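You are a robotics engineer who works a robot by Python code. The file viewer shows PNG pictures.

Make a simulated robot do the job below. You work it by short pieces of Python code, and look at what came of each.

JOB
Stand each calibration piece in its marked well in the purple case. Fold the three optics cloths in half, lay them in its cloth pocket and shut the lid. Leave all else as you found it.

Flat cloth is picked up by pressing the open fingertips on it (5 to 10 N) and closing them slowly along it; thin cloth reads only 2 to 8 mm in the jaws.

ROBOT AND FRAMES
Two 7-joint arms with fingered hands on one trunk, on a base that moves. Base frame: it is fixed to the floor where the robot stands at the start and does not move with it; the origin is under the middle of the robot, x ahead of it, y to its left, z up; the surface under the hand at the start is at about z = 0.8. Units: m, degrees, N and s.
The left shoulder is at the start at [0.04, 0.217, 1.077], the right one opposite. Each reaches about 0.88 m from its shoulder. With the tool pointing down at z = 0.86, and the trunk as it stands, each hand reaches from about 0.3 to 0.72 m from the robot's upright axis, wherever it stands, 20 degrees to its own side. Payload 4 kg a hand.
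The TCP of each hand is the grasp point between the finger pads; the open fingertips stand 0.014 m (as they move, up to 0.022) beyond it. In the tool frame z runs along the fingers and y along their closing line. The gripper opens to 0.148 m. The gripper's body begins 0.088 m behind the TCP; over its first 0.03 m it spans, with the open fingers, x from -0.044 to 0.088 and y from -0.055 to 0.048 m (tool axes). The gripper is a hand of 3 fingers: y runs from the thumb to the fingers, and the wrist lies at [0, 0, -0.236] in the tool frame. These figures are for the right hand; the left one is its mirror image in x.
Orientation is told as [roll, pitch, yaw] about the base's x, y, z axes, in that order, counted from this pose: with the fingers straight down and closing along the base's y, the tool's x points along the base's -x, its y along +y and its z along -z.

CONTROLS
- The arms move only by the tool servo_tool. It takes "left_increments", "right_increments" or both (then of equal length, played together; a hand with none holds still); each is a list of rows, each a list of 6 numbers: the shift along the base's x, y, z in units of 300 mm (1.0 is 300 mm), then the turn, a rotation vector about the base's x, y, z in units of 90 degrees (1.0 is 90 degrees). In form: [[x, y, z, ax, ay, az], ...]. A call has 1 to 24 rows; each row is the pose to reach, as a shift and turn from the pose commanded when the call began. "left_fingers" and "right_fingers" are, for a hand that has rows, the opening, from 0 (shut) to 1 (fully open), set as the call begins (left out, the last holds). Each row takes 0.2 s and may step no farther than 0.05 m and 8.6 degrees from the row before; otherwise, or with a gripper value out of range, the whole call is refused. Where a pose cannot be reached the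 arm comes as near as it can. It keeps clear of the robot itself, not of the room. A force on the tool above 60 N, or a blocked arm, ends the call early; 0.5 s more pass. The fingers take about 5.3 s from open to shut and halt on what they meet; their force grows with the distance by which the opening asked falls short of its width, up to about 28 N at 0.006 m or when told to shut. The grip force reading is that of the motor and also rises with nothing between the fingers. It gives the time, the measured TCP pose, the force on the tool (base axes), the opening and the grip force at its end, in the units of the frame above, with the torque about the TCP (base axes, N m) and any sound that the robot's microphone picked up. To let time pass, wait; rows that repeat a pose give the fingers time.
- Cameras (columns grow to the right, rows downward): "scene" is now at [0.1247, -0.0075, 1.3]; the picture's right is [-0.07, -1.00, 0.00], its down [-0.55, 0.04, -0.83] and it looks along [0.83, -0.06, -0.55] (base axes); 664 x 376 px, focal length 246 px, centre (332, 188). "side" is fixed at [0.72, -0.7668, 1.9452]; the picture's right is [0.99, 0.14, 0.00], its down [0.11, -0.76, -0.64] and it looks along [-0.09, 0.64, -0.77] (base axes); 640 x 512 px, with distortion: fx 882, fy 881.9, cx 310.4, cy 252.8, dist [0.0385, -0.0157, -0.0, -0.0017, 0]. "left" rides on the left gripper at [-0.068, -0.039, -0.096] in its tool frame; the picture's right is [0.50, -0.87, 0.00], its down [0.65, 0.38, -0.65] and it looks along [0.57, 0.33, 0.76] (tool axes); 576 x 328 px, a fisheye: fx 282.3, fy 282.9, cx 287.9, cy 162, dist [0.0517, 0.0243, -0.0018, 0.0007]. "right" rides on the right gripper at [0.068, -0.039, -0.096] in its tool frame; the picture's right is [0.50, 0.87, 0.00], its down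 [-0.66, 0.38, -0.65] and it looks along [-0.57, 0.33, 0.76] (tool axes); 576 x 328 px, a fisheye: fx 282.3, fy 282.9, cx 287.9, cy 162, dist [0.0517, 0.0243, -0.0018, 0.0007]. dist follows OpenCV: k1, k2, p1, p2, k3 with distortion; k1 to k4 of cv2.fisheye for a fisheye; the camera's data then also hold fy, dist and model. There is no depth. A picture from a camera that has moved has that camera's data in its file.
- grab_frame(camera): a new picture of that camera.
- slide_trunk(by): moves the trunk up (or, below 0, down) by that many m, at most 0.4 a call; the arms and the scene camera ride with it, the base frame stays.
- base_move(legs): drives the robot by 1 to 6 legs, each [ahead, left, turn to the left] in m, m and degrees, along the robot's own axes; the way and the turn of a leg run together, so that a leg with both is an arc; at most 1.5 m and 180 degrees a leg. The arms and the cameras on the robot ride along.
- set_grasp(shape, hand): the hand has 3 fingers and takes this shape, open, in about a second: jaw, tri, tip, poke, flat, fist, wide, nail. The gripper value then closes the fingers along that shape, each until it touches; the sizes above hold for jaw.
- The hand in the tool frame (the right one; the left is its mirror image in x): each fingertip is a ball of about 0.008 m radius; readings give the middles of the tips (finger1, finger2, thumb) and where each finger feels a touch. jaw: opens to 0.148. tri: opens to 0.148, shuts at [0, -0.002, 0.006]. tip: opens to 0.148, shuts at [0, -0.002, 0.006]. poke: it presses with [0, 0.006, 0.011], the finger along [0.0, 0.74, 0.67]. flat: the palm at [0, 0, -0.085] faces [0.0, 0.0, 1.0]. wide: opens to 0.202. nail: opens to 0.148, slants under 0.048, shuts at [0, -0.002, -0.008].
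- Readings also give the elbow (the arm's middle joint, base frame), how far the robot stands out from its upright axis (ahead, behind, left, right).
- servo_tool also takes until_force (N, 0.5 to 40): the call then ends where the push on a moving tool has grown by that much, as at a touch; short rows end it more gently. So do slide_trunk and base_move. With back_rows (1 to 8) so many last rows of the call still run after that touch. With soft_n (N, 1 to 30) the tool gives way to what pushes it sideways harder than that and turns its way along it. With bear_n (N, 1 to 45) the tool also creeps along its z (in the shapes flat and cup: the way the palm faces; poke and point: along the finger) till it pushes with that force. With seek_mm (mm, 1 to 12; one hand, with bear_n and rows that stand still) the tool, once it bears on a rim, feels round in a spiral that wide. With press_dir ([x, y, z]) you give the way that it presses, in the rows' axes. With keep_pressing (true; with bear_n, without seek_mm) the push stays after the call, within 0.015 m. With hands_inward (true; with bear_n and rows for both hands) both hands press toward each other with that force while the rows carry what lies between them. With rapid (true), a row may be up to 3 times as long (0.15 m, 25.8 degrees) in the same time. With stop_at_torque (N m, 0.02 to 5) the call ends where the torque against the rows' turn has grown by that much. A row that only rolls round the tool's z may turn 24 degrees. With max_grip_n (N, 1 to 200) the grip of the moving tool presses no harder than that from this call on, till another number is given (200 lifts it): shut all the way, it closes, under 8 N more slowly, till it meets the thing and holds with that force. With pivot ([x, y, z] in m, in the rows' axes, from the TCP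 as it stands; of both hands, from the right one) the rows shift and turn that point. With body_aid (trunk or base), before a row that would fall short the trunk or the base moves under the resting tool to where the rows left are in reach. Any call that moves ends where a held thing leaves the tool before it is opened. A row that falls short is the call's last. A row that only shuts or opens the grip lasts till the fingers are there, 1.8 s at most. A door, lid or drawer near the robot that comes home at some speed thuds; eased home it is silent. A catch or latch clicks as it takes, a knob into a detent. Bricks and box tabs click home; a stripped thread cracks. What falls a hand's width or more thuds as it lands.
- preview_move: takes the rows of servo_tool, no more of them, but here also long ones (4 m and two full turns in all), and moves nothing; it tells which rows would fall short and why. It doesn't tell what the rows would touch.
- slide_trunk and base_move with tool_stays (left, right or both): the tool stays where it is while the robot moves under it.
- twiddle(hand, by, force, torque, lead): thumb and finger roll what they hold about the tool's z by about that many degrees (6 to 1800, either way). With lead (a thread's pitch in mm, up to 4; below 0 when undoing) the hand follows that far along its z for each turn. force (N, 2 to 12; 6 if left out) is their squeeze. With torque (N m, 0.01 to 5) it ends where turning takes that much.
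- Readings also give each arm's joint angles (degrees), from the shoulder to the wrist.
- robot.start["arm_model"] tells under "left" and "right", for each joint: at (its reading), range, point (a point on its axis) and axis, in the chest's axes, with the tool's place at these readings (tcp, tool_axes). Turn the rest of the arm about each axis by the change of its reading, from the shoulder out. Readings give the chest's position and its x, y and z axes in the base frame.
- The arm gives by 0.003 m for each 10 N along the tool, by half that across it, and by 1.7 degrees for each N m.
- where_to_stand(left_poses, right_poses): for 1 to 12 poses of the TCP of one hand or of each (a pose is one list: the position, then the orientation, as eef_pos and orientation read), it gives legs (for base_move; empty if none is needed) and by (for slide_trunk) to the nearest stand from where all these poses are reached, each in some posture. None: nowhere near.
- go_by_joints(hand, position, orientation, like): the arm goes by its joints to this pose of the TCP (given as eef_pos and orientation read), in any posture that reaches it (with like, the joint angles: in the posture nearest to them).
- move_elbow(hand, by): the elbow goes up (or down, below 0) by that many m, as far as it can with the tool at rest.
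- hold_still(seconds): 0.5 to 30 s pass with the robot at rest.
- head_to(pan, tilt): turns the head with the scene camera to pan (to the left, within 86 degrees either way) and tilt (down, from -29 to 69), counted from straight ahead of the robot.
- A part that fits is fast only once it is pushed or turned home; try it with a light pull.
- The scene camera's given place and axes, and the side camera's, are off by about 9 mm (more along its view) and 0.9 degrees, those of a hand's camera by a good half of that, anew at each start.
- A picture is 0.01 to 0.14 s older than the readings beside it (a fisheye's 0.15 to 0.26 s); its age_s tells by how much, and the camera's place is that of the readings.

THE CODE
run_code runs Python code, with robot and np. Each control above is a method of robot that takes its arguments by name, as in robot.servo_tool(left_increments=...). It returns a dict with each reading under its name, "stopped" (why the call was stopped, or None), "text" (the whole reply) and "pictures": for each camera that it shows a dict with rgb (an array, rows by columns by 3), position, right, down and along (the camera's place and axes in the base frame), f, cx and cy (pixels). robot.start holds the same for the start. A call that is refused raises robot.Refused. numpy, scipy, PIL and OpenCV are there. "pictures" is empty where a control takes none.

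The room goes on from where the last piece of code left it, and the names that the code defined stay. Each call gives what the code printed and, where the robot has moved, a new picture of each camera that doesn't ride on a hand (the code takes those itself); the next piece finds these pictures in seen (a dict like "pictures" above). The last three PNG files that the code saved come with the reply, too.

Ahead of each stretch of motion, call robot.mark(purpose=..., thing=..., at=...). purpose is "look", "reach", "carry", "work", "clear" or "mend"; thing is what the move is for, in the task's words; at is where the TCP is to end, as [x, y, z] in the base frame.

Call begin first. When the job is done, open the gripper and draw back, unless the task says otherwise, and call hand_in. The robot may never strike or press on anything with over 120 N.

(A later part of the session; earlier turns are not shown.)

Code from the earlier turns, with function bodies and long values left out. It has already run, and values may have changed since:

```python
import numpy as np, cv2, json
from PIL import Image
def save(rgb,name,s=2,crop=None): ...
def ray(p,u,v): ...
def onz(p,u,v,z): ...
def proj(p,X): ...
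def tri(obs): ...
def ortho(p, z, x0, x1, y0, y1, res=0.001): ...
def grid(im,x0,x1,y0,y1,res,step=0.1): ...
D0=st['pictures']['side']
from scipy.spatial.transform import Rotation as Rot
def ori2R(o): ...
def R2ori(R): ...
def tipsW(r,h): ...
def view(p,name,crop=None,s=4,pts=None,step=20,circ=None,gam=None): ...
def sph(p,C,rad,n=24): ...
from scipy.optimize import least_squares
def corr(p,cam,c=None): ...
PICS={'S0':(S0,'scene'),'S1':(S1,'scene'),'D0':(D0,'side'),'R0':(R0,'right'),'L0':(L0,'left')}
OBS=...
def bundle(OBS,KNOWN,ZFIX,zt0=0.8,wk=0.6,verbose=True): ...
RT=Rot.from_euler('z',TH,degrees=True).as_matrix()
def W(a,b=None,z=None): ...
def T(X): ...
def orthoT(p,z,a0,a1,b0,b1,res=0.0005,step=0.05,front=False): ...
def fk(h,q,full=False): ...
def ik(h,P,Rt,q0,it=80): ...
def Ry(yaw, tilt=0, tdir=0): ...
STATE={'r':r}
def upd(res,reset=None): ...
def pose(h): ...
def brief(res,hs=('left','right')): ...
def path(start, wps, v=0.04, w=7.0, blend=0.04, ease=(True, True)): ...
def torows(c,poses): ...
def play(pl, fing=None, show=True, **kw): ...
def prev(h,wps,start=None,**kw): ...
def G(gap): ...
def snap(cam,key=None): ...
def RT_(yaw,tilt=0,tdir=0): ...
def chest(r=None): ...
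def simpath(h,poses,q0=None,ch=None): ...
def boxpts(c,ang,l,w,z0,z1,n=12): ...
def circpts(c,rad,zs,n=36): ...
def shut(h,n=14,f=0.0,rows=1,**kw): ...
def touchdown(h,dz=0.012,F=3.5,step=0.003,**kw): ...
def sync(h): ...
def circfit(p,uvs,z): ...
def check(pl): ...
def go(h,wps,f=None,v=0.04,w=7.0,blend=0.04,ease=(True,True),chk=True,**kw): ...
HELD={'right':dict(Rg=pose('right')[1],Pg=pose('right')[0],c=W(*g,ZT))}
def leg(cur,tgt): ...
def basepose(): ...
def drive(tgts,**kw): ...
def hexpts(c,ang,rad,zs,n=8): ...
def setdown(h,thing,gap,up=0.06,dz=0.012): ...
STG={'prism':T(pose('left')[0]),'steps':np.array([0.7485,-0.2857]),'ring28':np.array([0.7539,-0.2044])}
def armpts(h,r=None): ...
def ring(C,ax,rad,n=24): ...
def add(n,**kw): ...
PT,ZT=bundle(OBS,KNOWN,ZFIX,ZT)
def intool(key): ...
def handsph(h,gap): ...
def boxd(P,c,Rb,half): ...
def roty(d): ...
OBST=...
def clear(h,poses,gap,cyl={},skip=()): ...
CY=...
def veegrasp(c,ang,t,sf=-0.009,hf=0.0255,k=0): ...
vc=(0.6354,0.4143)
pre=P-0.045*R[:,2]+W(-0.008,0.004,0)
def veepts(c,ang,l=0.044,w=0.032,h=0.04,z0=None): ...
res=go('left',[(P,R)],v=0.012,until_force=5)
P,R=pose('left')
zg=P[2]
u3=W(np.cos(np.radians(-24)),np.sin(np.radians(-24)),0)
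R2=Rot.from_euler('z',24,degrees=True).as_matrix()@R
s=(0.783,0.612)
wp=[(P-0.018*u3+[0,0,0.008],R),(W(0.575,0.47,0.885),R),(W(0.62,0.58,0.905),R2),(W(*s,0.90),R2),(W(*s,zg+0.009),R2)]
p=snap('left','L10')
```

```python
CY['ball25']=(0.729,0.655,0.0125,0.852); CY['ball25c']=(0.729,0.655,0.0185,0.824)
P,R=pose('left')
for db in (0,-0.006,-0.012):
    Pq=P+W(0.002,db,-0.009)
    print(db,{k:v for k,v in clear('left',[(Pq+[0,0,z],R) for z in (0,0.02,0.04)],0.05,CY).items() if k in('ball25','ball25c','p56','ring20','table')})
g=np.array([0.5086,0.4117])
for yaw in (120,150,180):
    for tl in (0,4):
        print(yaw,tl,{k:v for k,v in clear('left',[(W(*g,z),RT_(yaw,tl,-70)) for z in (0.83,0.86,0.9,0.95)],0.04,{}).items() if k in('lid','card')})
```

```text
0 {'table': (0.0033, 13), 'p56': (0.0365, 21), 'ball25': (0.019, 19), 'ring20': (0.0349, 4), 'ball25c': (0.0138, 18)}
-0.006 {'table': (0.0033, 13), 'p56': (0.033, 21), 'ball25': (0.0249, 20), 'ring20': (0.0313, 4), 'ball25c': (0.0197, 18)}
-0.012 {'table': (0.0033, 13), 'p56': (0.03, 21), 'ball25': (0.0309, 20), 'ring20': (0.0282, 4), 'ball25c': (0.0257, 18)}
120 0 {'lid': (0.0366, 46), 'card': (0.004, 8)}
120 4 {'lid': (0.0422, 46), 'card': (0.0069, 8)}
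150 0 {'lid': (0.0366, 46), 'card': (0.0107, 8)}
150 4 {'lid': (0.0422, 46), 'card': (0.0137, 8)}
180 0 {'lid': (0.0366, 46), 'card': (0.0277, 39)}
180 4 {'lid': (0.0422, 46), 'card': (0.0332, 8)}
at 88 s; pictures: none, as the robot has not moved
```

```python
setdown('left','vee calibration piece',0.046,dz=0.014)
P,R=pose('left'); STG['vee']=T(P)+[0.024,0,0]
p=snap('left','L11')
robot.mark(purpose='reach',thing='pillar 36 calibration piece',at=list(W(*g,0.83)))
wp=[(P+W(-0.012,0,0.075),R),(W(0.62,0.58,0.905),RT_(162,8,0)),(W(0.51,0.47,0.895),RT_(174)),(W(*g,0.875),RT_(174))]
print(clear('left',path(pose('left'),wp,blend=0.025)[1:],0.046,CY))
go('left',wp,f=G(0.04),blend=0.025)
p=snap('left','L12')
view(p,'a.png',None,2.8,np.vstack([proj(p,circpts(g,0.01,[ZT,ZT+0.036]))]+[sph(p,x,0.008) for x in tipsW(STATE['r'],'left')]),gam=0.7)
view(PICS['L11'][0],'b.png',None,2.8,gam=0.6)
```

```text
t 90.1 stopped: stopped in row 5 (left hand): the force on the tool changed by as much as was asked; the commanded pose now lies on the row's line, as far along as the tool got base [0.2406, 0.4638, -19.4] chest z 1.0779
  left T [0.784  0.6122 0.8262] ori [-9.2, 15.9, 129.6] F [-2.0, 0.7, -0.5] M [-0.1, -0.15, 0.04] gap 0.0272 grip 21.9
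    q [88.8, 11.0, -93.2, 52.5, -126.6, 86.4, 78.9] elbow T [0.4768 0.7746 1.069 ] tips [[-0.0034, 0.0019, 0.0036], [0.0196, 0.0117, 0.0042], [-0.0001, -0.0231, 0.0042]]
  > left_touch: [[0.0016, -0.0007, 0.005], [0.0168, 0.008, 0.0055], [0.0018, -0.019, 0.0055]]
  > right_touch: [[0.0122, 0.0074, 0.0054], [-0.0104, 0.0067, 0.0058], [0.0012, -0.0123, 0.005]]
  > left joints allow a turn about the tool's z of: [250.0, -100.0]
  > stopped in row 5 (left hand): the force on the tool changed by as much as was asked; the commanded pose now lies on the row's line, as far along as the tool got
{'lid': (0.0384, 46), 'card': (0.0256, 8), 'case': (0.1329, 4), 'table': (0.0616, 13), 'p36': (0.0332, 0), 'p56': (0.0304, 13), 'ball25': (0.028, 15), 'prism': (0.1035, 30), 'ring20': (0.0756, 0), 'ball25c': (0.0432, 13)}
t 94.9 stopped: None base [0.2406, 0.4638, -19.4] chest z 1.0779
  left T [0.5086 0.4112 0.875 ] ori [0.1, -0.2, 154.5] F [0.9, 0.7, 0.1] M [-0.12, 0.15, 0.04] gap 0.04 grip 0.0
    q [92.9, -2.0, -87.2, 88.2, -124.4, 113.2, 137.1] elbow T [0.4764 0.6917 1.098 ] tips [[-0.0231, 0.013, 0.0054], [0.0237, 0.015, 0.0066], [-0.0003, -0.0281, 0.0061]]
  > right_touch: [[0.012, 0.0069, 0.0057], [-0.0098, 0.0073, 0.0067], [0.0003, -0.0131, 0.0052]]
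  > left joints allow a turn about the tool's z of: [310.0, -60.0]
at 95 s; pictures: scene, side, a.png, b.png
```

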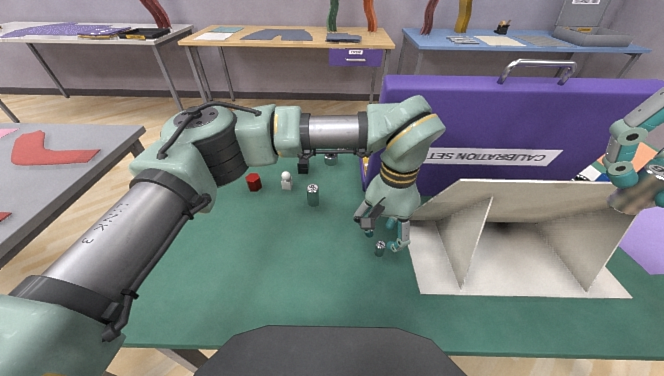

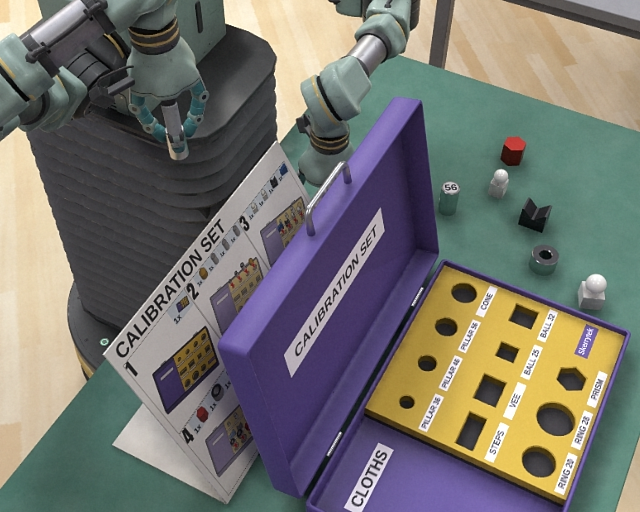

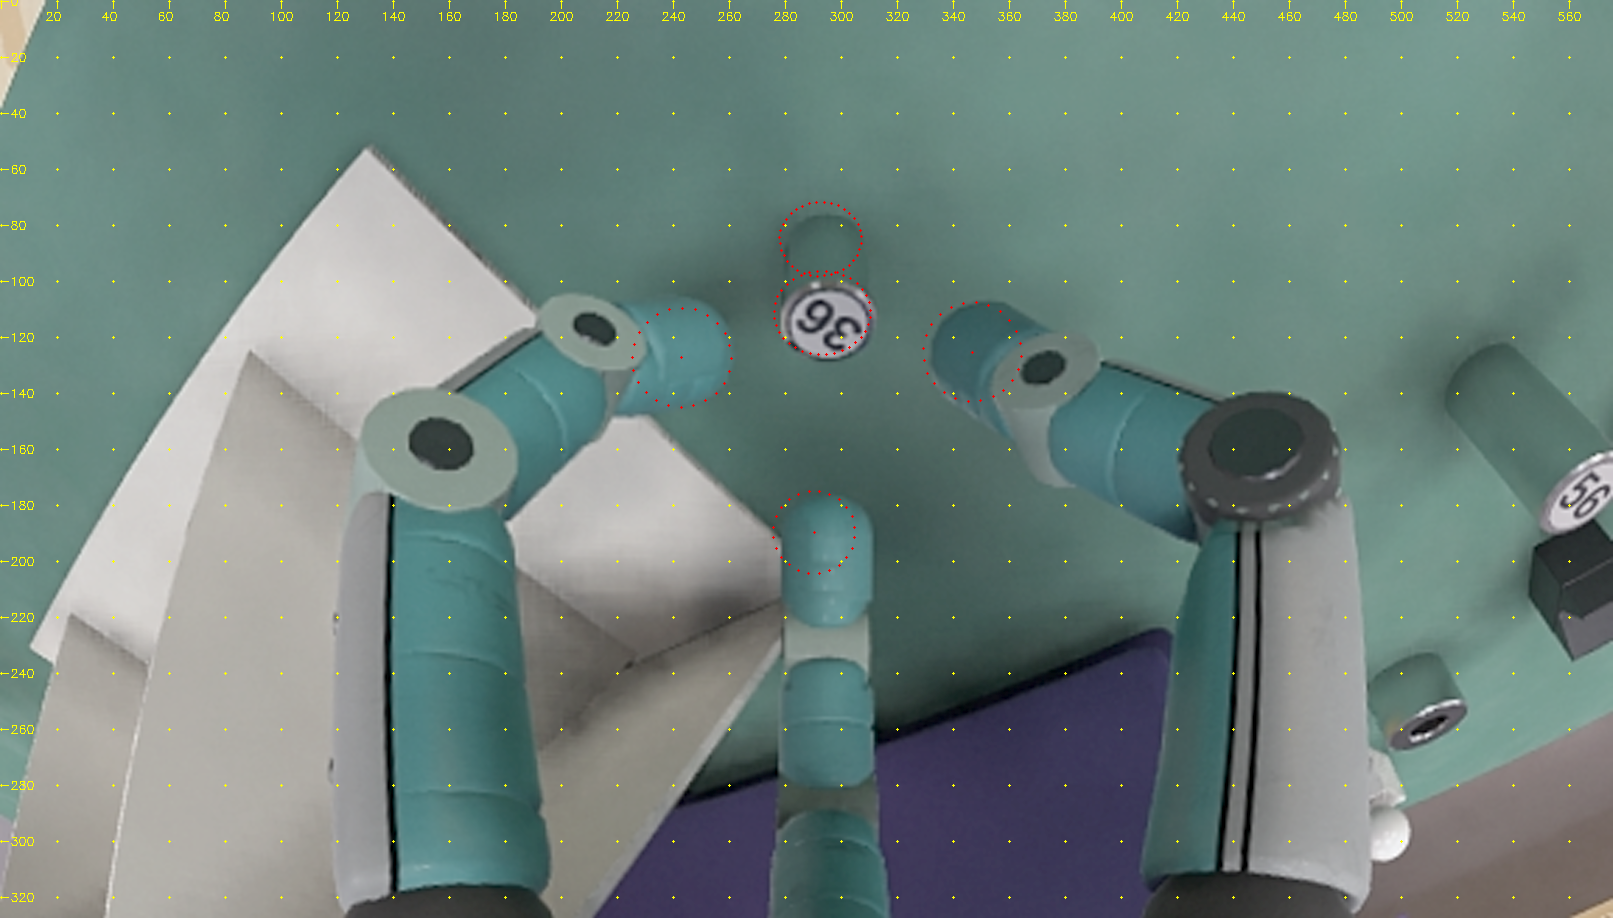

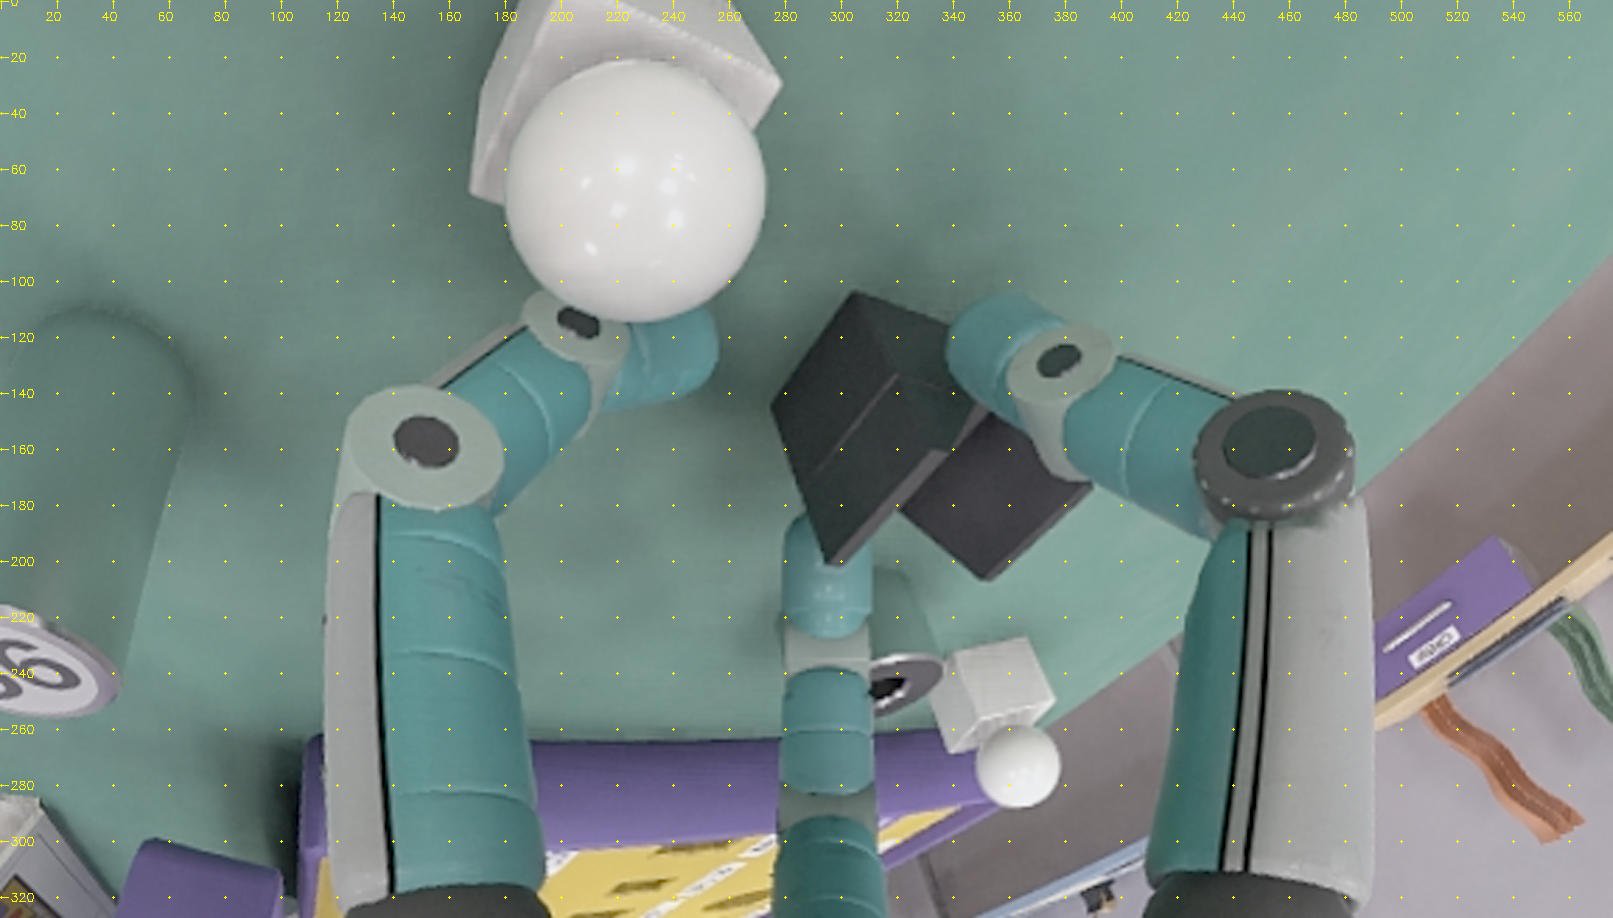

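```python
c,rad=circfit(p,[(278.5,114),(295,99.5),(312,114),(295.5,128.3)],ZT+0.036); print(c,rad)
g=(g+c)/2
go('left',[(W(*g,0.830),RT_(174))],v=0.025,show=False)
shut('left',12,rows=2)
HELD['left']=dict(Rg=pose('left')[1],Pg=pose('left')[0],c=W(*g,ZT))
p=snap('left','L13'); view(p,'a.png',(180,40,420,240),5,gam=0.7)
```

```text
[0.5108 0.4116] 0.009774529476175983
t 98.1 stopped: None base [0.2406, 0.4638, -19.4] chest z 1.0779
  left T [0.5092 0.4118 0.8301] ori [0.2, -0.2, 154.5] F [0.1, 0.1, 0.8] M [-0.04, 0.04, 0.03] gap 0.015 grip 11.7
    q [88.2, -1.8, -89.6, 88.5, -127.3, 109.7, 138.9] elbow T [0.477 0.693 1.067] tips [[-0.0133, 0.007, 0.0061], [0.0126, 0.007, 0.0057], [0.0009, -0.0159, 0.0049]]
  > left_mean force: [-0.13, 0.19, 0.54]
  > left_touch: [[-0.0095, 0.004, 0.0059], [0.0077, 0.0046, 0.005], [-0.0005, -0.0102, 0.0055]]
  > right_mean force: [0.14, 0.45, -1.5]
  > right_touch: [[0.0121, 0.0076, 0.0061], [-0.0102, 0.0068, 0.0062], [0.0014, -0.0122, 0.0048]]
  > left joints allow a turn about the tool's z of: [320.0, -50.0]
at 98 s; pictures: scene, side, a.png
```

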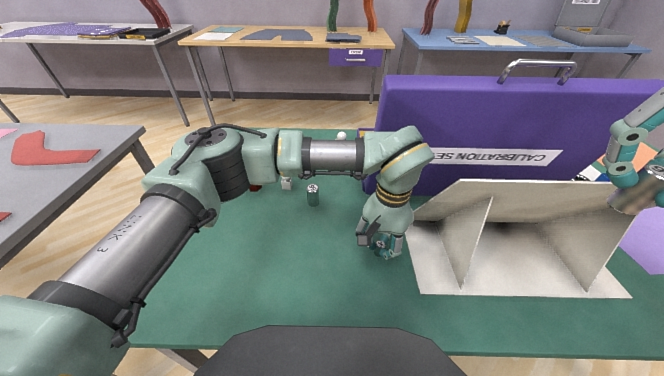

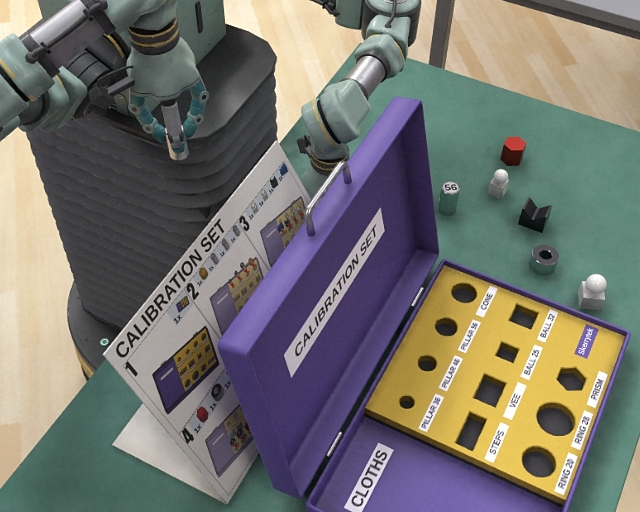

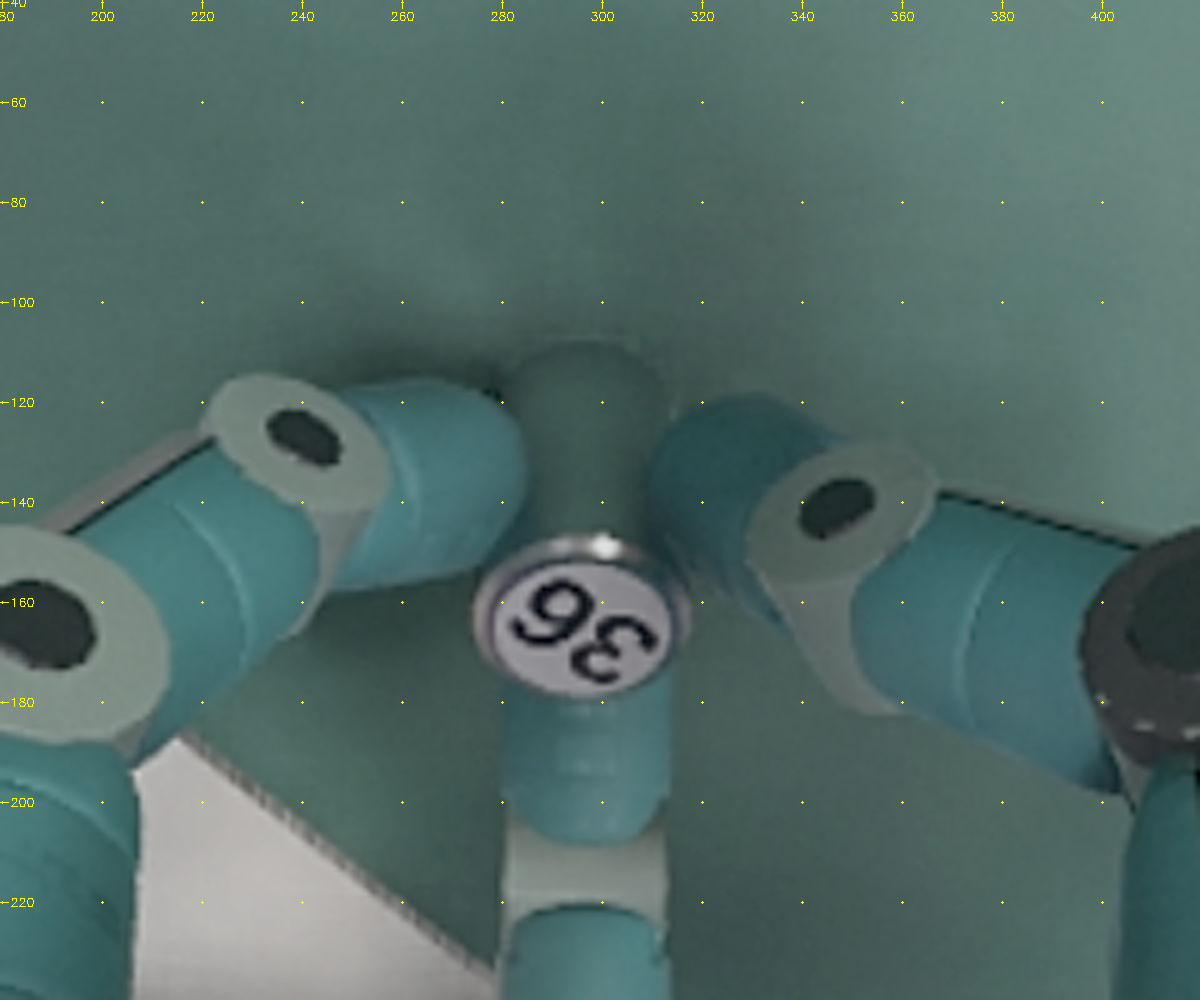

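```python
robot.mark(purpose='carry',thing='pillar 36 and pillar 46 calibration pieces',at=list(W(0.77,0.16,0.87)))
wp=[(W(g[0],g[1]+0.004,0.88),RT_(174)),(W(0.47,0.56,0.98),RT_(165)),(W(0.39,0.76,1.14),RT_(150))]
print(clear('left',path(pose('left'),wp),0.02,{}))
go('left',wp)
drive([(-0.12,-0.62,0),(0.34,-1.10,90),(1.06,-1.10,90),(1.52,-0.62,180)])
```

```text
{'lid': (0.04, 46), 'card': (0.0304, 8), 'case': (0.1496, 8), 'table': (0.0365, 26)}
t 102.6 stopped: None base [0.2406, 0.4638, -19.4] chest z 1.0782
  left T [0.3907 0.7602 1.1402] ori [-0.4, 0.2, 130.5] F [0.0, -0.2, -0.8] M [0.02, 0.01, 0.0] gap 0.015 grip 12.9
    q [133.6, 50.3, -84.4, 114.6, -104.0, 144.7, 76.6] elbow T [0.2965 0.9961 1.258 ] tips [[-0.0133, 0.007, 0.0061], [0.0126, 0.007, 0.0057], [0.0006, -0.0154, 0.0052]]
  > left_touch: [[-0.0091, 0.006, 0.0056], [0.0085, 0.0052, 0.0058], [-0.0002, -0.0109, 0.0052]]
  > right_touch: [[0.0117, 0.0067, 0.0053], [-0.0102, 0.0066, 0.0065], [0.0009, -0.0117, 0.0047]]
  > left joints allow a turn about the tool's z of: [250.0, -100.0]
[[-0.193 -1.137 -0.1  ]
 [-0.016 -0.738 90.   ]
 [ 0.    -0.72   0.   ]
 [ 0.016 -0.738 90.   ]]
t 120.5 stopped: None base [1.2204, -1.1077, 160.1] chest z 1.0781
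  left T [ 1.2009 -0.878   1.1393] ori [-0.3, 0.2, -50.0] F [-0.1, 0.0, -0.2] M [0.01, -0.01, 0.03] gap 0.0138 grip 11.7
    q [133.4, 50.3, -84.3, 114.8, -103.9, 144.6, 76.8] elbow T [ 1.2923 -1.1146  1.257 ] tips [[-0.0132, 0.0074, 0.0064], [0.0126, 0.007, 0.0057], [0.0002, -0.0148, 0.006]]
  right T [ 1.2222 -0.3361  1.1402] ori [-1.8, -2.4, -159.4] F [0.1, -0.5, -1.8] M [0.07, 0.02, 0.01] gap 0.0205 grip 12.0
    q [151.6, 59.1, -104.4, 117.1, -99.5, 138.8, 57.9] elbow T [ 1.3765 -0.1215  1.262 ] tips [[0.016, 0.0082, 0.0062], [-0.0144, 0.0087, 0.0042], [-0.0002, -0.0176, 0.0066]]
  > left_touch: [[-0.0088, 0.0048, 0.006], [0.0089, 0.0055, 0.006], [-0.0008, -0.0096, 0.0062]]
  > right_touch: [[0.012, 0.0062, 0.0058], [-0.0098, 0.0064, 0.0056], [0.0011, -0.0134, 0.0054]]
  > cut short: leg 2, 4
base T [  1.5202  -0.6368 179.6   ]
at 121 s; pictures: scene, side
```

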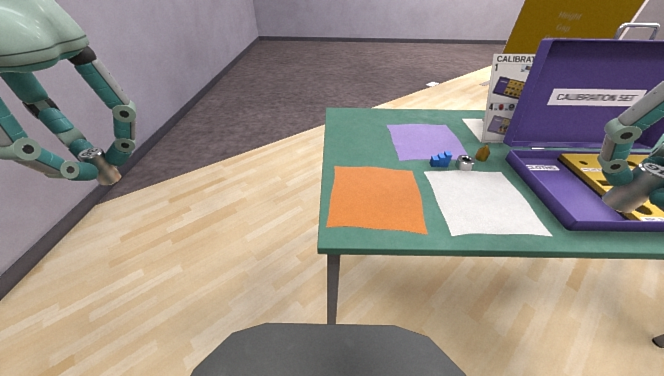

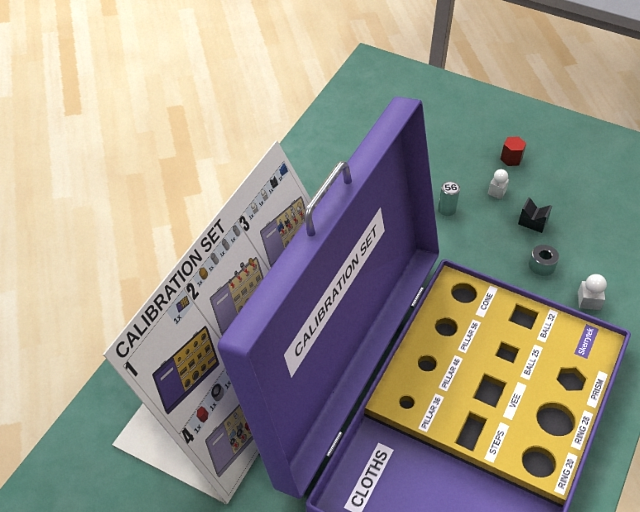

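```python
snap('scene','S4')
drive([(1.318,0.25,180)])
p=snap('scene','S5'); view(p,'a.png',None,2.5,proj(p,np.array(list(PT.values()))))
pl=snap('left','L14'); pr=snap('right','R12')
view(pl,'b.png',None,2.8); view(pr,'c.png',None,2.8)
```

```text
[[ 0.205 -0.886  0.4  ]]
t 126.1 stopped: None base [1.3266, -0.1998, 160.7] chest z 1.0782
  left T [1.0012 0.0098 1.1393] ori [-0.4, 0.2, -49.3] F [-0.7, 0.3, -0.2] M [-0.05, -0.11, 0.02] gap 0.0131 grip 11.3
    q [133.4, 50.3, -84.3, 114.8, -103.9, 144.6, 76.8] elbow T [ 1.0954 -0.2263  1.257 ] tips [[-0.0132, 0.0074, 0.0064], [0.0129, 0.0075, 0.0076], [0.0002, -0.0148, 0.006]]
  right T [1.0157 0.5519 1.1401] ori [-1.8, -2.4, -158.7] F [-0.2, -0.1, -1.7] M [0.02, -0.04, 0.01] gap 0.0211 grip 11.8
    q [151.6, 59.1, -104.4, 117.1, -99.5, 138.8, 57.9] elbow T [1.1677 0.7678 1.262 ] tips [[0.016, 0.0082, 0.0062], [-0.0144, 0.0087, 0.0042], [-0.0007, -0.0179, 0.0044]]
  > left_touch: [[-0.0089, 0.0051, 0.0057], [0.0098, 0.0051, 0.0064], [0.0, -0.0095, 0.0057]]
  > right_touch: [[0.0111, 0.0063, 0.006], [-0.0096, 0.0075, 0.0048], [0.0005, -0.0117, 0.0045]]
base T [  1.3172   0.2545 180.2   ]
at 126 s; pictures: scene, side, a.png, b.png, c.png
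```

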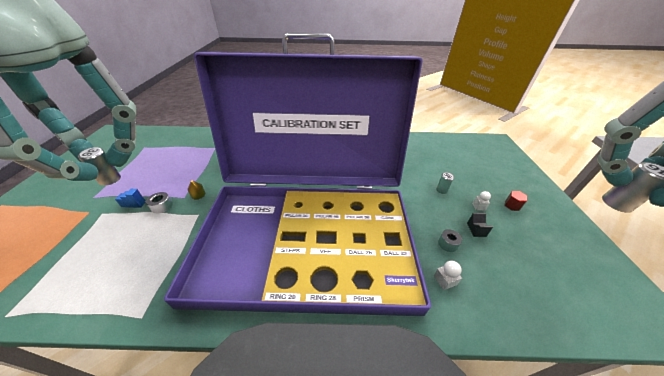

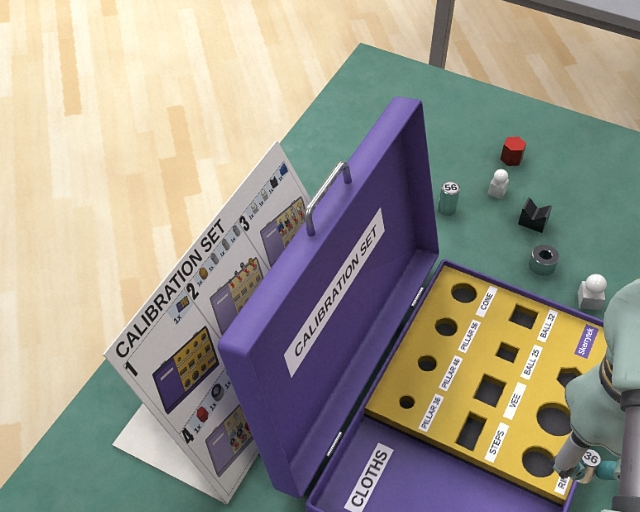

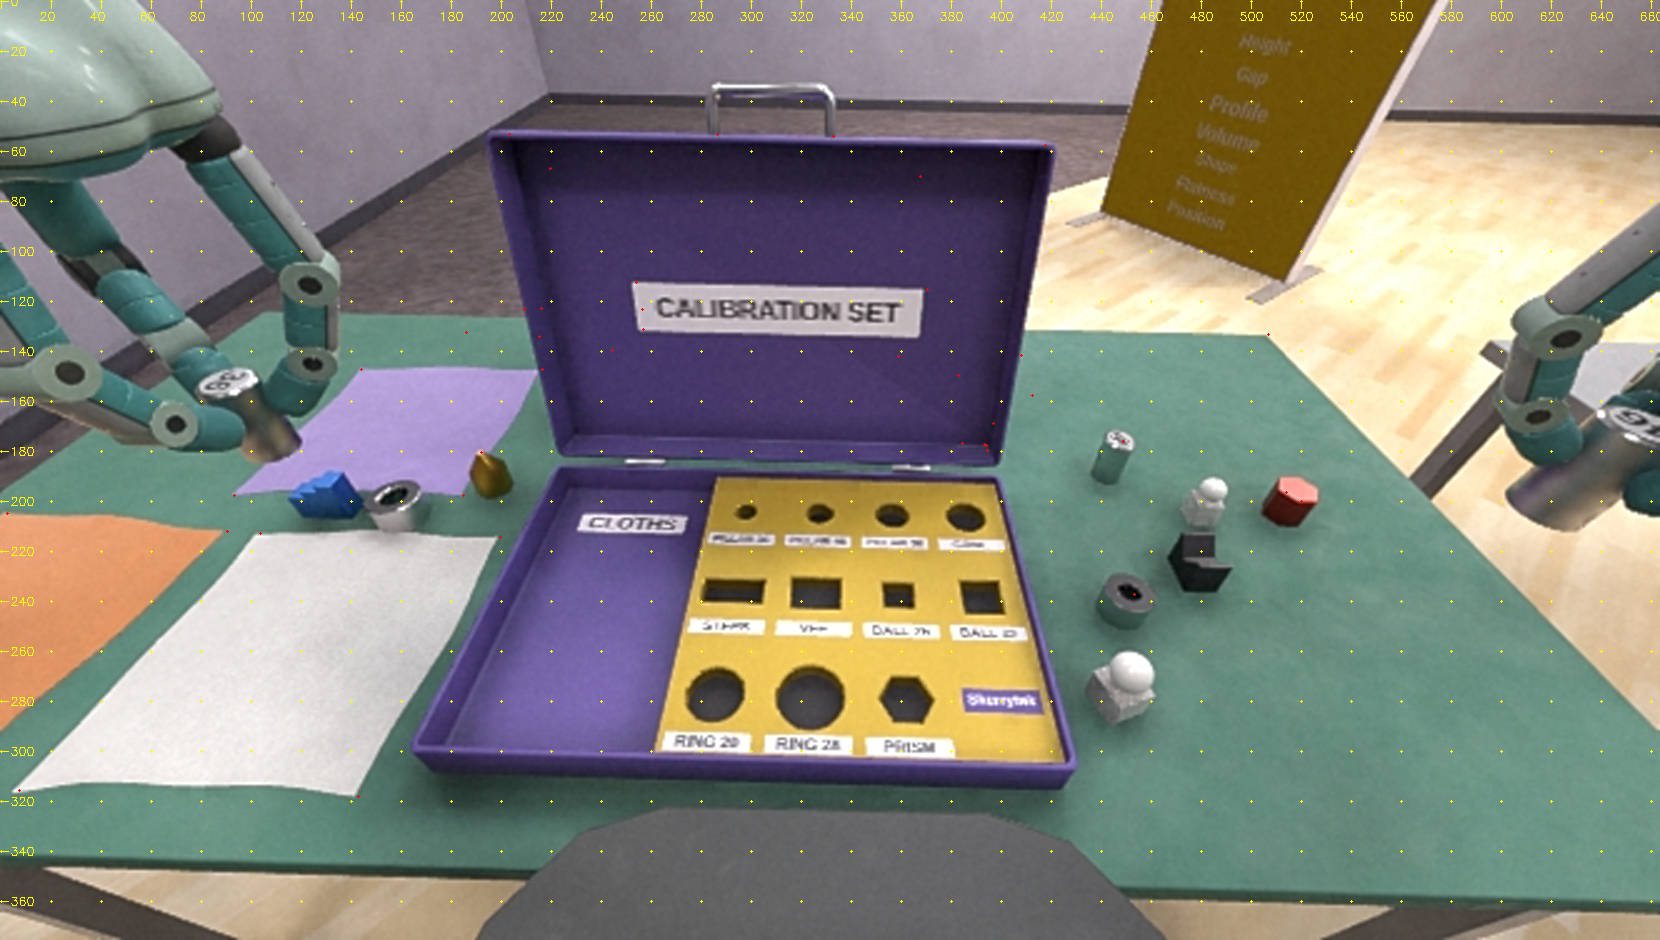

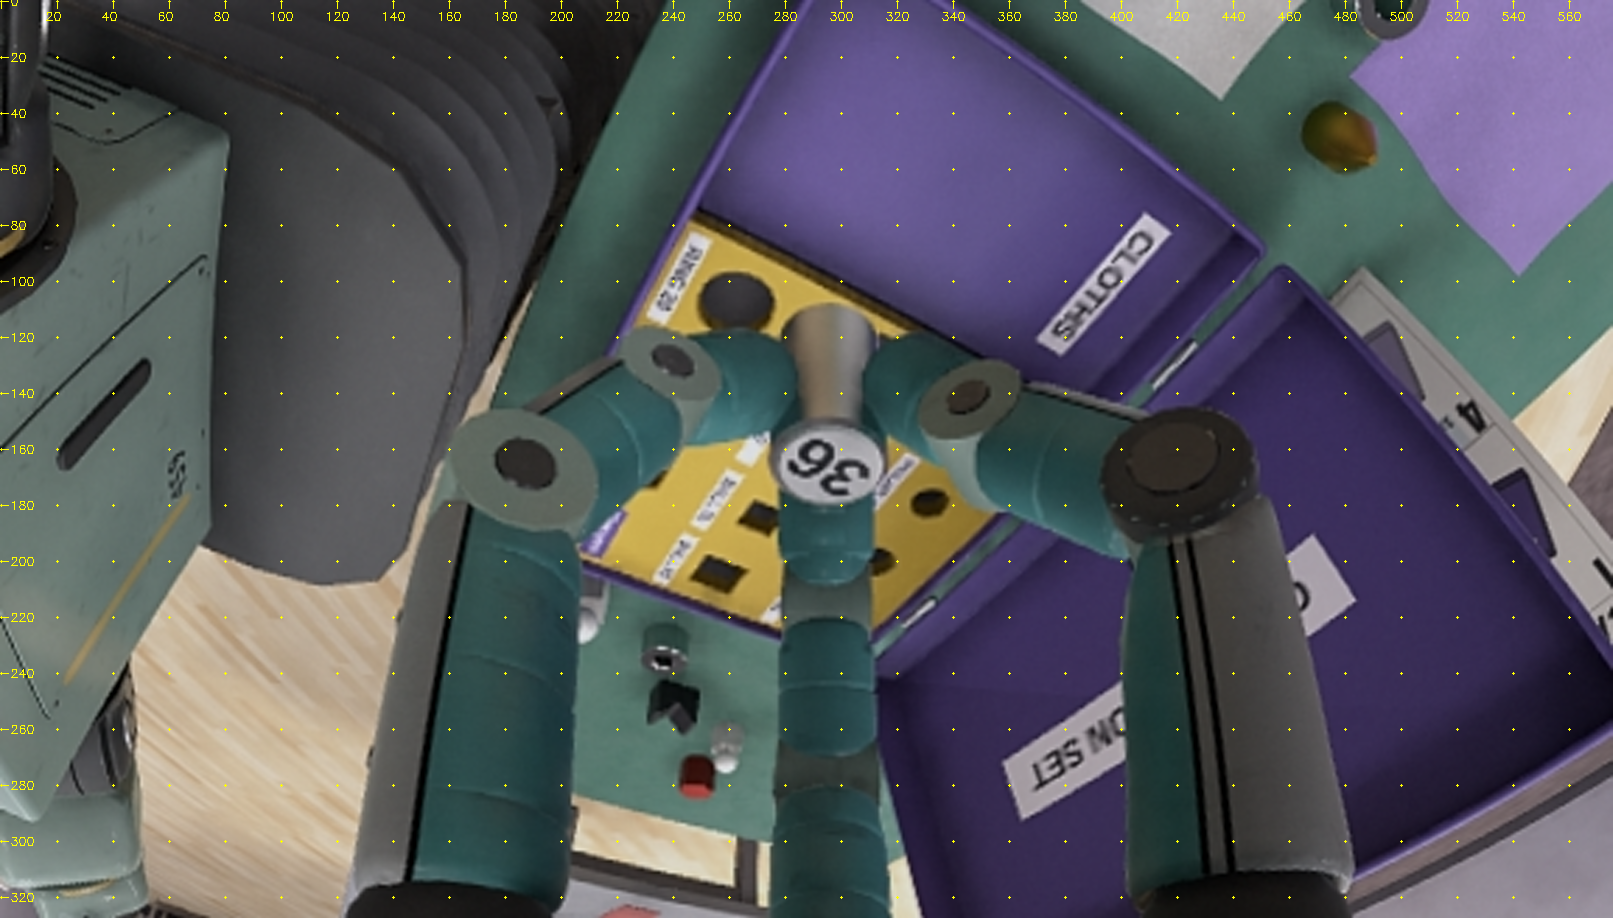

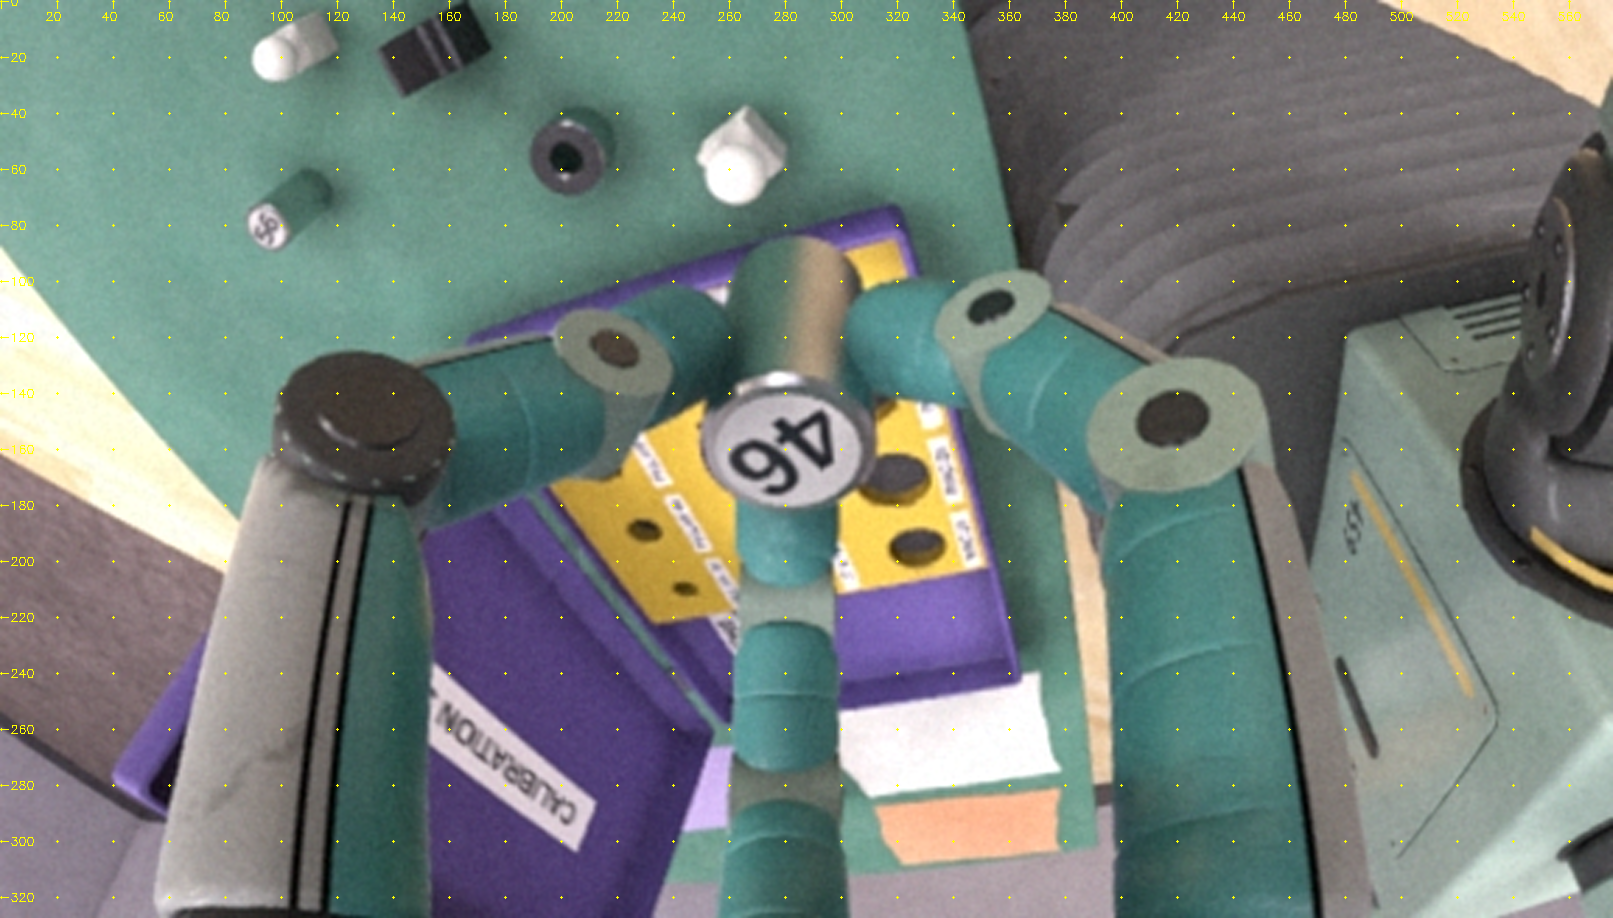

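```python
from scipy import ndimage as ndi
WN=['p36','p46','p56','cone','steps','vee','ball25','ball32','ring20','ring28','prism']
WELL={n:np.array([0.7635+0.0995*(i//4),0.1615+0.075*(i%4)]) for i,n in enumerate(WN)}
WSZ={'p36':('c',0.0107),'p46':('c',0.0142),'p56':('c',0.0172),'cone':('c',0.020),'steps':('r',0.027,0.057),'vee':('r',0.035,0.047),'ball25':('r',0.029,0.029),'ball32':('r',0.037,0.037),'ring20':('c',0.023),'ring28':('c',0.027),'prism':('h',0.0197)}
def wellrad(n,t):
    s=WSZ[n]
    if s[0]=='c': return np.full(len(t),s[1])
    if s[0]=='r': return np.minimum(s[1]/2/np.maximum(np.abs(np.cos(t)),1e-9),s[2]/2/np.maximum(np.abs(np.sin(t)),1e-9))
    return s[1]/np.cos((t+np.pi/6)%(np.pi/3)-np.pi/6)
def findwell(p,n,z,c=None,win=0.005,it=2,ret=False):
    c=np.array(WELL[n] if c is None else c,float); im=p['rgb'].astype(np.float32); Y=im[...,0]*0.5+im[...,1]*0.5
    t=np.linspace(0,2*np.pi,72,endpoint=False); e=np.stack([np.cos(t),np.sin(t)],1); r0=wellrad(n,t); ds=np.arange(-win,win+0.002,0.0002)
    for k in range(it):
        Q=c+e[:,None,:]*(r0[:,None]+ds[None,:])[...,None]
        uv=proj(p,np.c_[Q.reshape(-1,2),np.full(Q.size//2,z)]@RT.T)
        smp=lambda A:ndi.map_coordinates(A,[uv[:,1],uv[:,0]],order=1,cval=0).reshape(len(t),-1)
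        V=smp(Y); Rr=smp(im[...,0]); B=smp(im[...,2]); pts=[]; ok=[]
        for i in range(len(t)):
            out=V[i,-5:].mean()
            if not(Rr[i,-5:].mean()>B[i,-5:].mean()*1.35 and out>50): continue
            gq=np.gradient(ndi.gaussian_filter1d(V[i],1.5)); gq[:2]=0; gq[-4:]=0
            cand=np.where(gq>0.45*gq.max())[0]
            if gq.max()<out*0.012 or not len(cand): continue
            j=cand[-1]
            while j>0 and gq[j-1]>gq[j]: j-=1
            lo=max(j-4,0); ww=np.maximum(gq[lo:j+5]-0.5*gq[j],0); jj=(ww*np.arange(lo,lo+len(ww))).sum()/ww.sum()
            if (Rr[i,:max(j-4,1)].min()>0.8*Rr[i,-5:].mean()): continue
            pts.append(c+e[i]*(r0[i]+ds[0]+jj*0.0002))
        pts=np.array(pts)
        if len(pts)<12: return None
        def rs(x):
            d=pts-x[:2]; return (np.linalg.norm(d,axis=1)-wellrad(n,np.arctan2(d[:,1],d[:,0]))-x[2])*1000
        s=least_squares(lambda x:np.r_[rs(x),x[2]*1000],[*c,0],loss='cauchy',f_scale=0.4,x_scale=0.001); c=s.x[:2]
    return (c,s.x[2],np.median(np.abs(rs(s.x))),len(pts))+((pts,) if ret else ())
S5c=corr(PICS['S5'][0],'scene'); Dc=corr(D0,'side')
for n in WN:
    a=findwell(S5c,n,0.828); b=findwell(Dc,n,0.828); print(n,a,b)
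    ua=proj(S5c,W(*a[0],0.828))[0]; ub=proj(Dc,W(*b[0],0.828))[0]
    OBS['W_'+n]={'S5':tuple(ua),'D0':tuple(ub)}
    X,e=tri([(S5c,*ua),(Dc,*ub)]); print('    ',T(X),e[0])
o1=orthoT(S5c,0.828,0.68,1.04,-0.08,0.46,0.0005,front=True); o2=orthoT(Dc,0.828,0.68,1.04,-0.08,0.46,0.0005,front=True)
Image.fromarray(np.vstack([o1,o2])).save('a.png')
```

```text
p36 (array([0.7644, 0.1618]), np.float64(-0.00047591762001111094), np.float64(0.37283845421780437), 72) (array([0.765 , 0.1634]), np.float64(0.00010337392226052725), np.float64(0.14694041766862415), 72)
     [0.7655 0.1623 0.8294] 0.0003094946655812515
p46 (array([0.7642, 0.2369]), np.float64(-0.0010453896962156102), np.float64(0.4325035222808426), 72) (array([0.765 , 0.2385]), np.float64(-0.000310043265058025), np.float64(0.2652569893424175), 72)
     [0.7655 0.2371 0.8297] 0.00026677009196803903
p56 (array([0.7644, 0.3108]), np.float64(-0.000342770736011563), np.float64(0.5393003022567673), 72) (array([0.7653, 0.3137]), np.float64(1.3865060146302776e-06), np.float64(0.2616524616504933), 72)
     [0.7662 0.311  0.8307] 0.0007346057671956861
cone (array([0.7647, 0.3862]), np.float64(-0.00046727016146864964), np.float64(0.3539407013754635), 72) (array([0.7654, 0.3885]), np.float64(0.00013300574191026055), np.float64(0.22622477532160473), 72)
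     [0.766  0.3861 0.8301] 0.000675244597054745
steps (array([0.8629, 0.1618]), np.float64(-0.0007550458106290511), np.float64(0.6780678659022545), 72) (array([0.8642, 0.1633]), np.float64(-0.0002964701388313889), np.float64(0.42599488926672346), 72)
     [0.8643 0.1622 0.8299] 2.9782150925330265e-05
vee (array([0.8633, 0.2371]), np.float64(0.0001292625090445545), np.float64(0.36567285936673494), 72) (array([0.8643, 0.2384]), np.float64(-0.0001972717295036723), np.float64(0.5249328467107783), 72)
     [0.8645 0.2372 0.8297] 0.00010556440675823276
ball25 (array([0.8637, 0.3116]), np.float64(8.381363333499014e-05), np.float64(0.42463037451740715), 72) (array([0.8646, 0.3133]), np.float64(-0.00039550384652335034), np.float64(0.27649128374850374), 72)
     [0.8649 0.3116 0.83  ] 0.00031941850440982654
ball32 (array([0.8627, 0.3867]), np.float64(0.0006714578805768049), np.float64(0.6279679105273689), 72) (array([0.8648, 0.3881]), np.float64(-0.00047088630398687116), np.float64(0.26091416256413674), 72)
     [0.865  0.3858 0.8311] 3.912410814308247e-05
ring20 (array([0.9622, 0.1616]), np.float64(-0.00017962041545859533), np.float64(0.3245757624006148), 72) (array([0.9634, 0.1631]), np.float64(0.00015739697878143217), np.float64(0.27764628107702743), 72)
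     [0.9633 0.162  0.8301] 9.282928190447726e-05
ring28 (array([0.9623, 0.2367]), np.float64(-0.0002446352837280494), np.float64(0.21538133426195694), 63) (array([0.9638, 0.238 ]), np.float64(-7.34558167732657e-05), np.float64(0.24509697032948158), 65)
     [0.9636 0.2367 0.8303] 0.00020555405229139196
prism (array([0.9625, 0.3115]), np.float64(-0.0008205154853905021), np.float64(0.3263913303384542), 72) (array([0.9639, 0.3128]), np.float64(-0.00048244540402106635), np.float64(0.2728325579424689), 72)
     [0.9638 0.3111 0.8305] 5.037351655739713e-05
at 126 s; pictures: a.png
```

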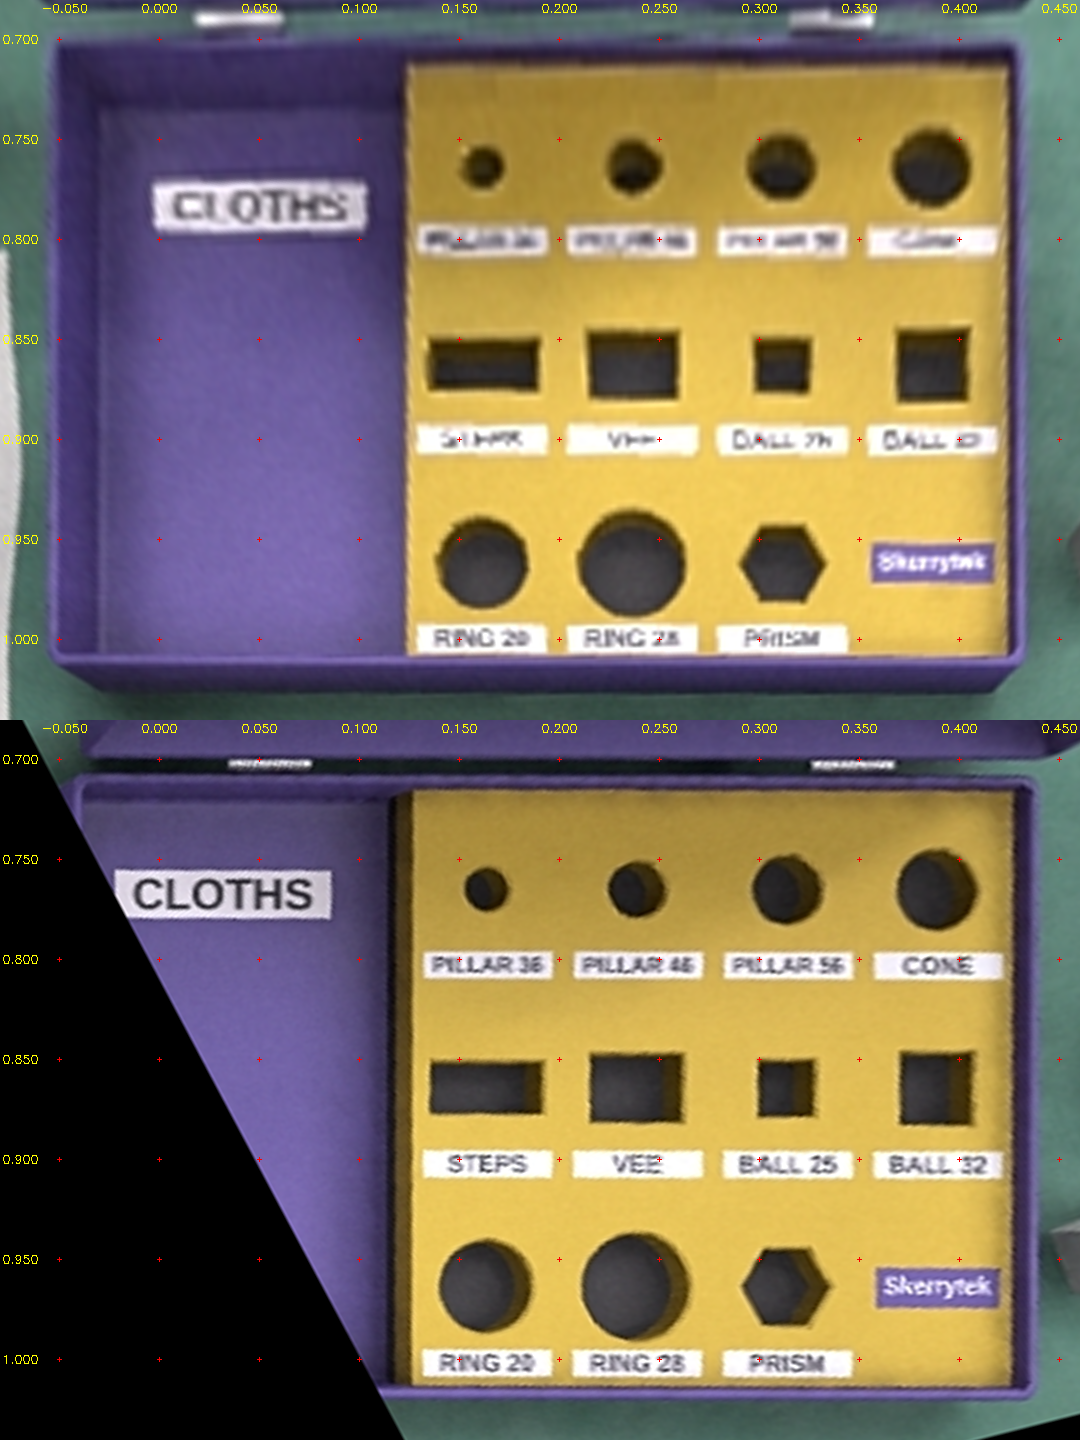

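```python
ZF=0.830
for n in WN:
    X,e=tri([(S5c,*OBS['W_'+n]['S5']),(Dc,*OBS['W_'+n]['D0'])]); WELL[n]=T(X)[:2]
OBST['lid']=(np.array([0.651,0.1935,0.989]),roty(-11.3),np.array([0.0215,0.238,0.157]))
w=WELL['p36']
robot.mark(purpose='carry',thing='pillar 36 calibration piece',at=list(W(*w,0.85)))
wp=[(W(w[0]+0.01,w[1]-0.005,0.94),RT_(330)),(W(*w,0.878),RT_(330))]
print(clear('left',path(pose('left'),wp),0.02,{}))
go('left',wp,blend=0.05)
p=snap('left','L15')
view(p,'a.png',None,2.8,proj(p,np.vstack([circpts(WELL[n],WSZ[n][1],[ZF]) for n in WN[:4]])))
view(p,'b.png',(230,60,360,190),9,proj(p,circpts(w,0.0108,[ZF])),step=10,gam=0.7)
print(findwell(p,'p36',ZF),findwell(p,'p46',ZF),findwell(p,'p56',ZF))
```

```text
{'lid': (0.0395, 8), 'card': (0.1519, 30), 'case': (0.0305, 0), 'table': (0.066, 0)}
t 129.9 stopped: None base [1.3266, -0.1998, 160.7] chest z 1.0782
  left T [0.7656 0.1622 0.8782] ori [0.1, 0.0, -49.3] F [-0.6, -0.4, -0.8] M [0.07, -0.1, 0.03] gap 0.0131 grip 11.9
    q [95.3, 21.3, -91.8, 83.1, -120.9, 110.3, 86.0] elbow T [ 0.9293 -0.0688  1.111 ] tips [[-0.0132, 0.0074, 0.0064], [0.0129, 0.0075, 0.0076], [0.0002, -0.0148, 0.006]]
  > left_touch: [[-0.0091, 0.0051, 0.0061], [0.0094, 0.0049, 0.0061], [0.0008, -0.0101, 0.006]]
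  > right_touch: [[0.0123, 0.0074, 0.0056], [-0.0104, 0.0065, 0.0051], [0.001, -0.0123, 0.0053]]
  > left joints allow a turn about the tool's z of: [260.0, -110.0]
(array([0.7653, 0.1644]), np.float64(0.0014062755051115093), np.float64(0.17835940760282162), 43) (array([0.767 , 0.2375]), np.float64(0.000505330737049738), np.float64(0.338268980061349), 52) (array([0.7664, 0.3095]), np.float64(-0.0009107776811857551), np.float64(0.20833344959534164), 40)
at 130 s; pictures: scene, side, a.png, b.png
```

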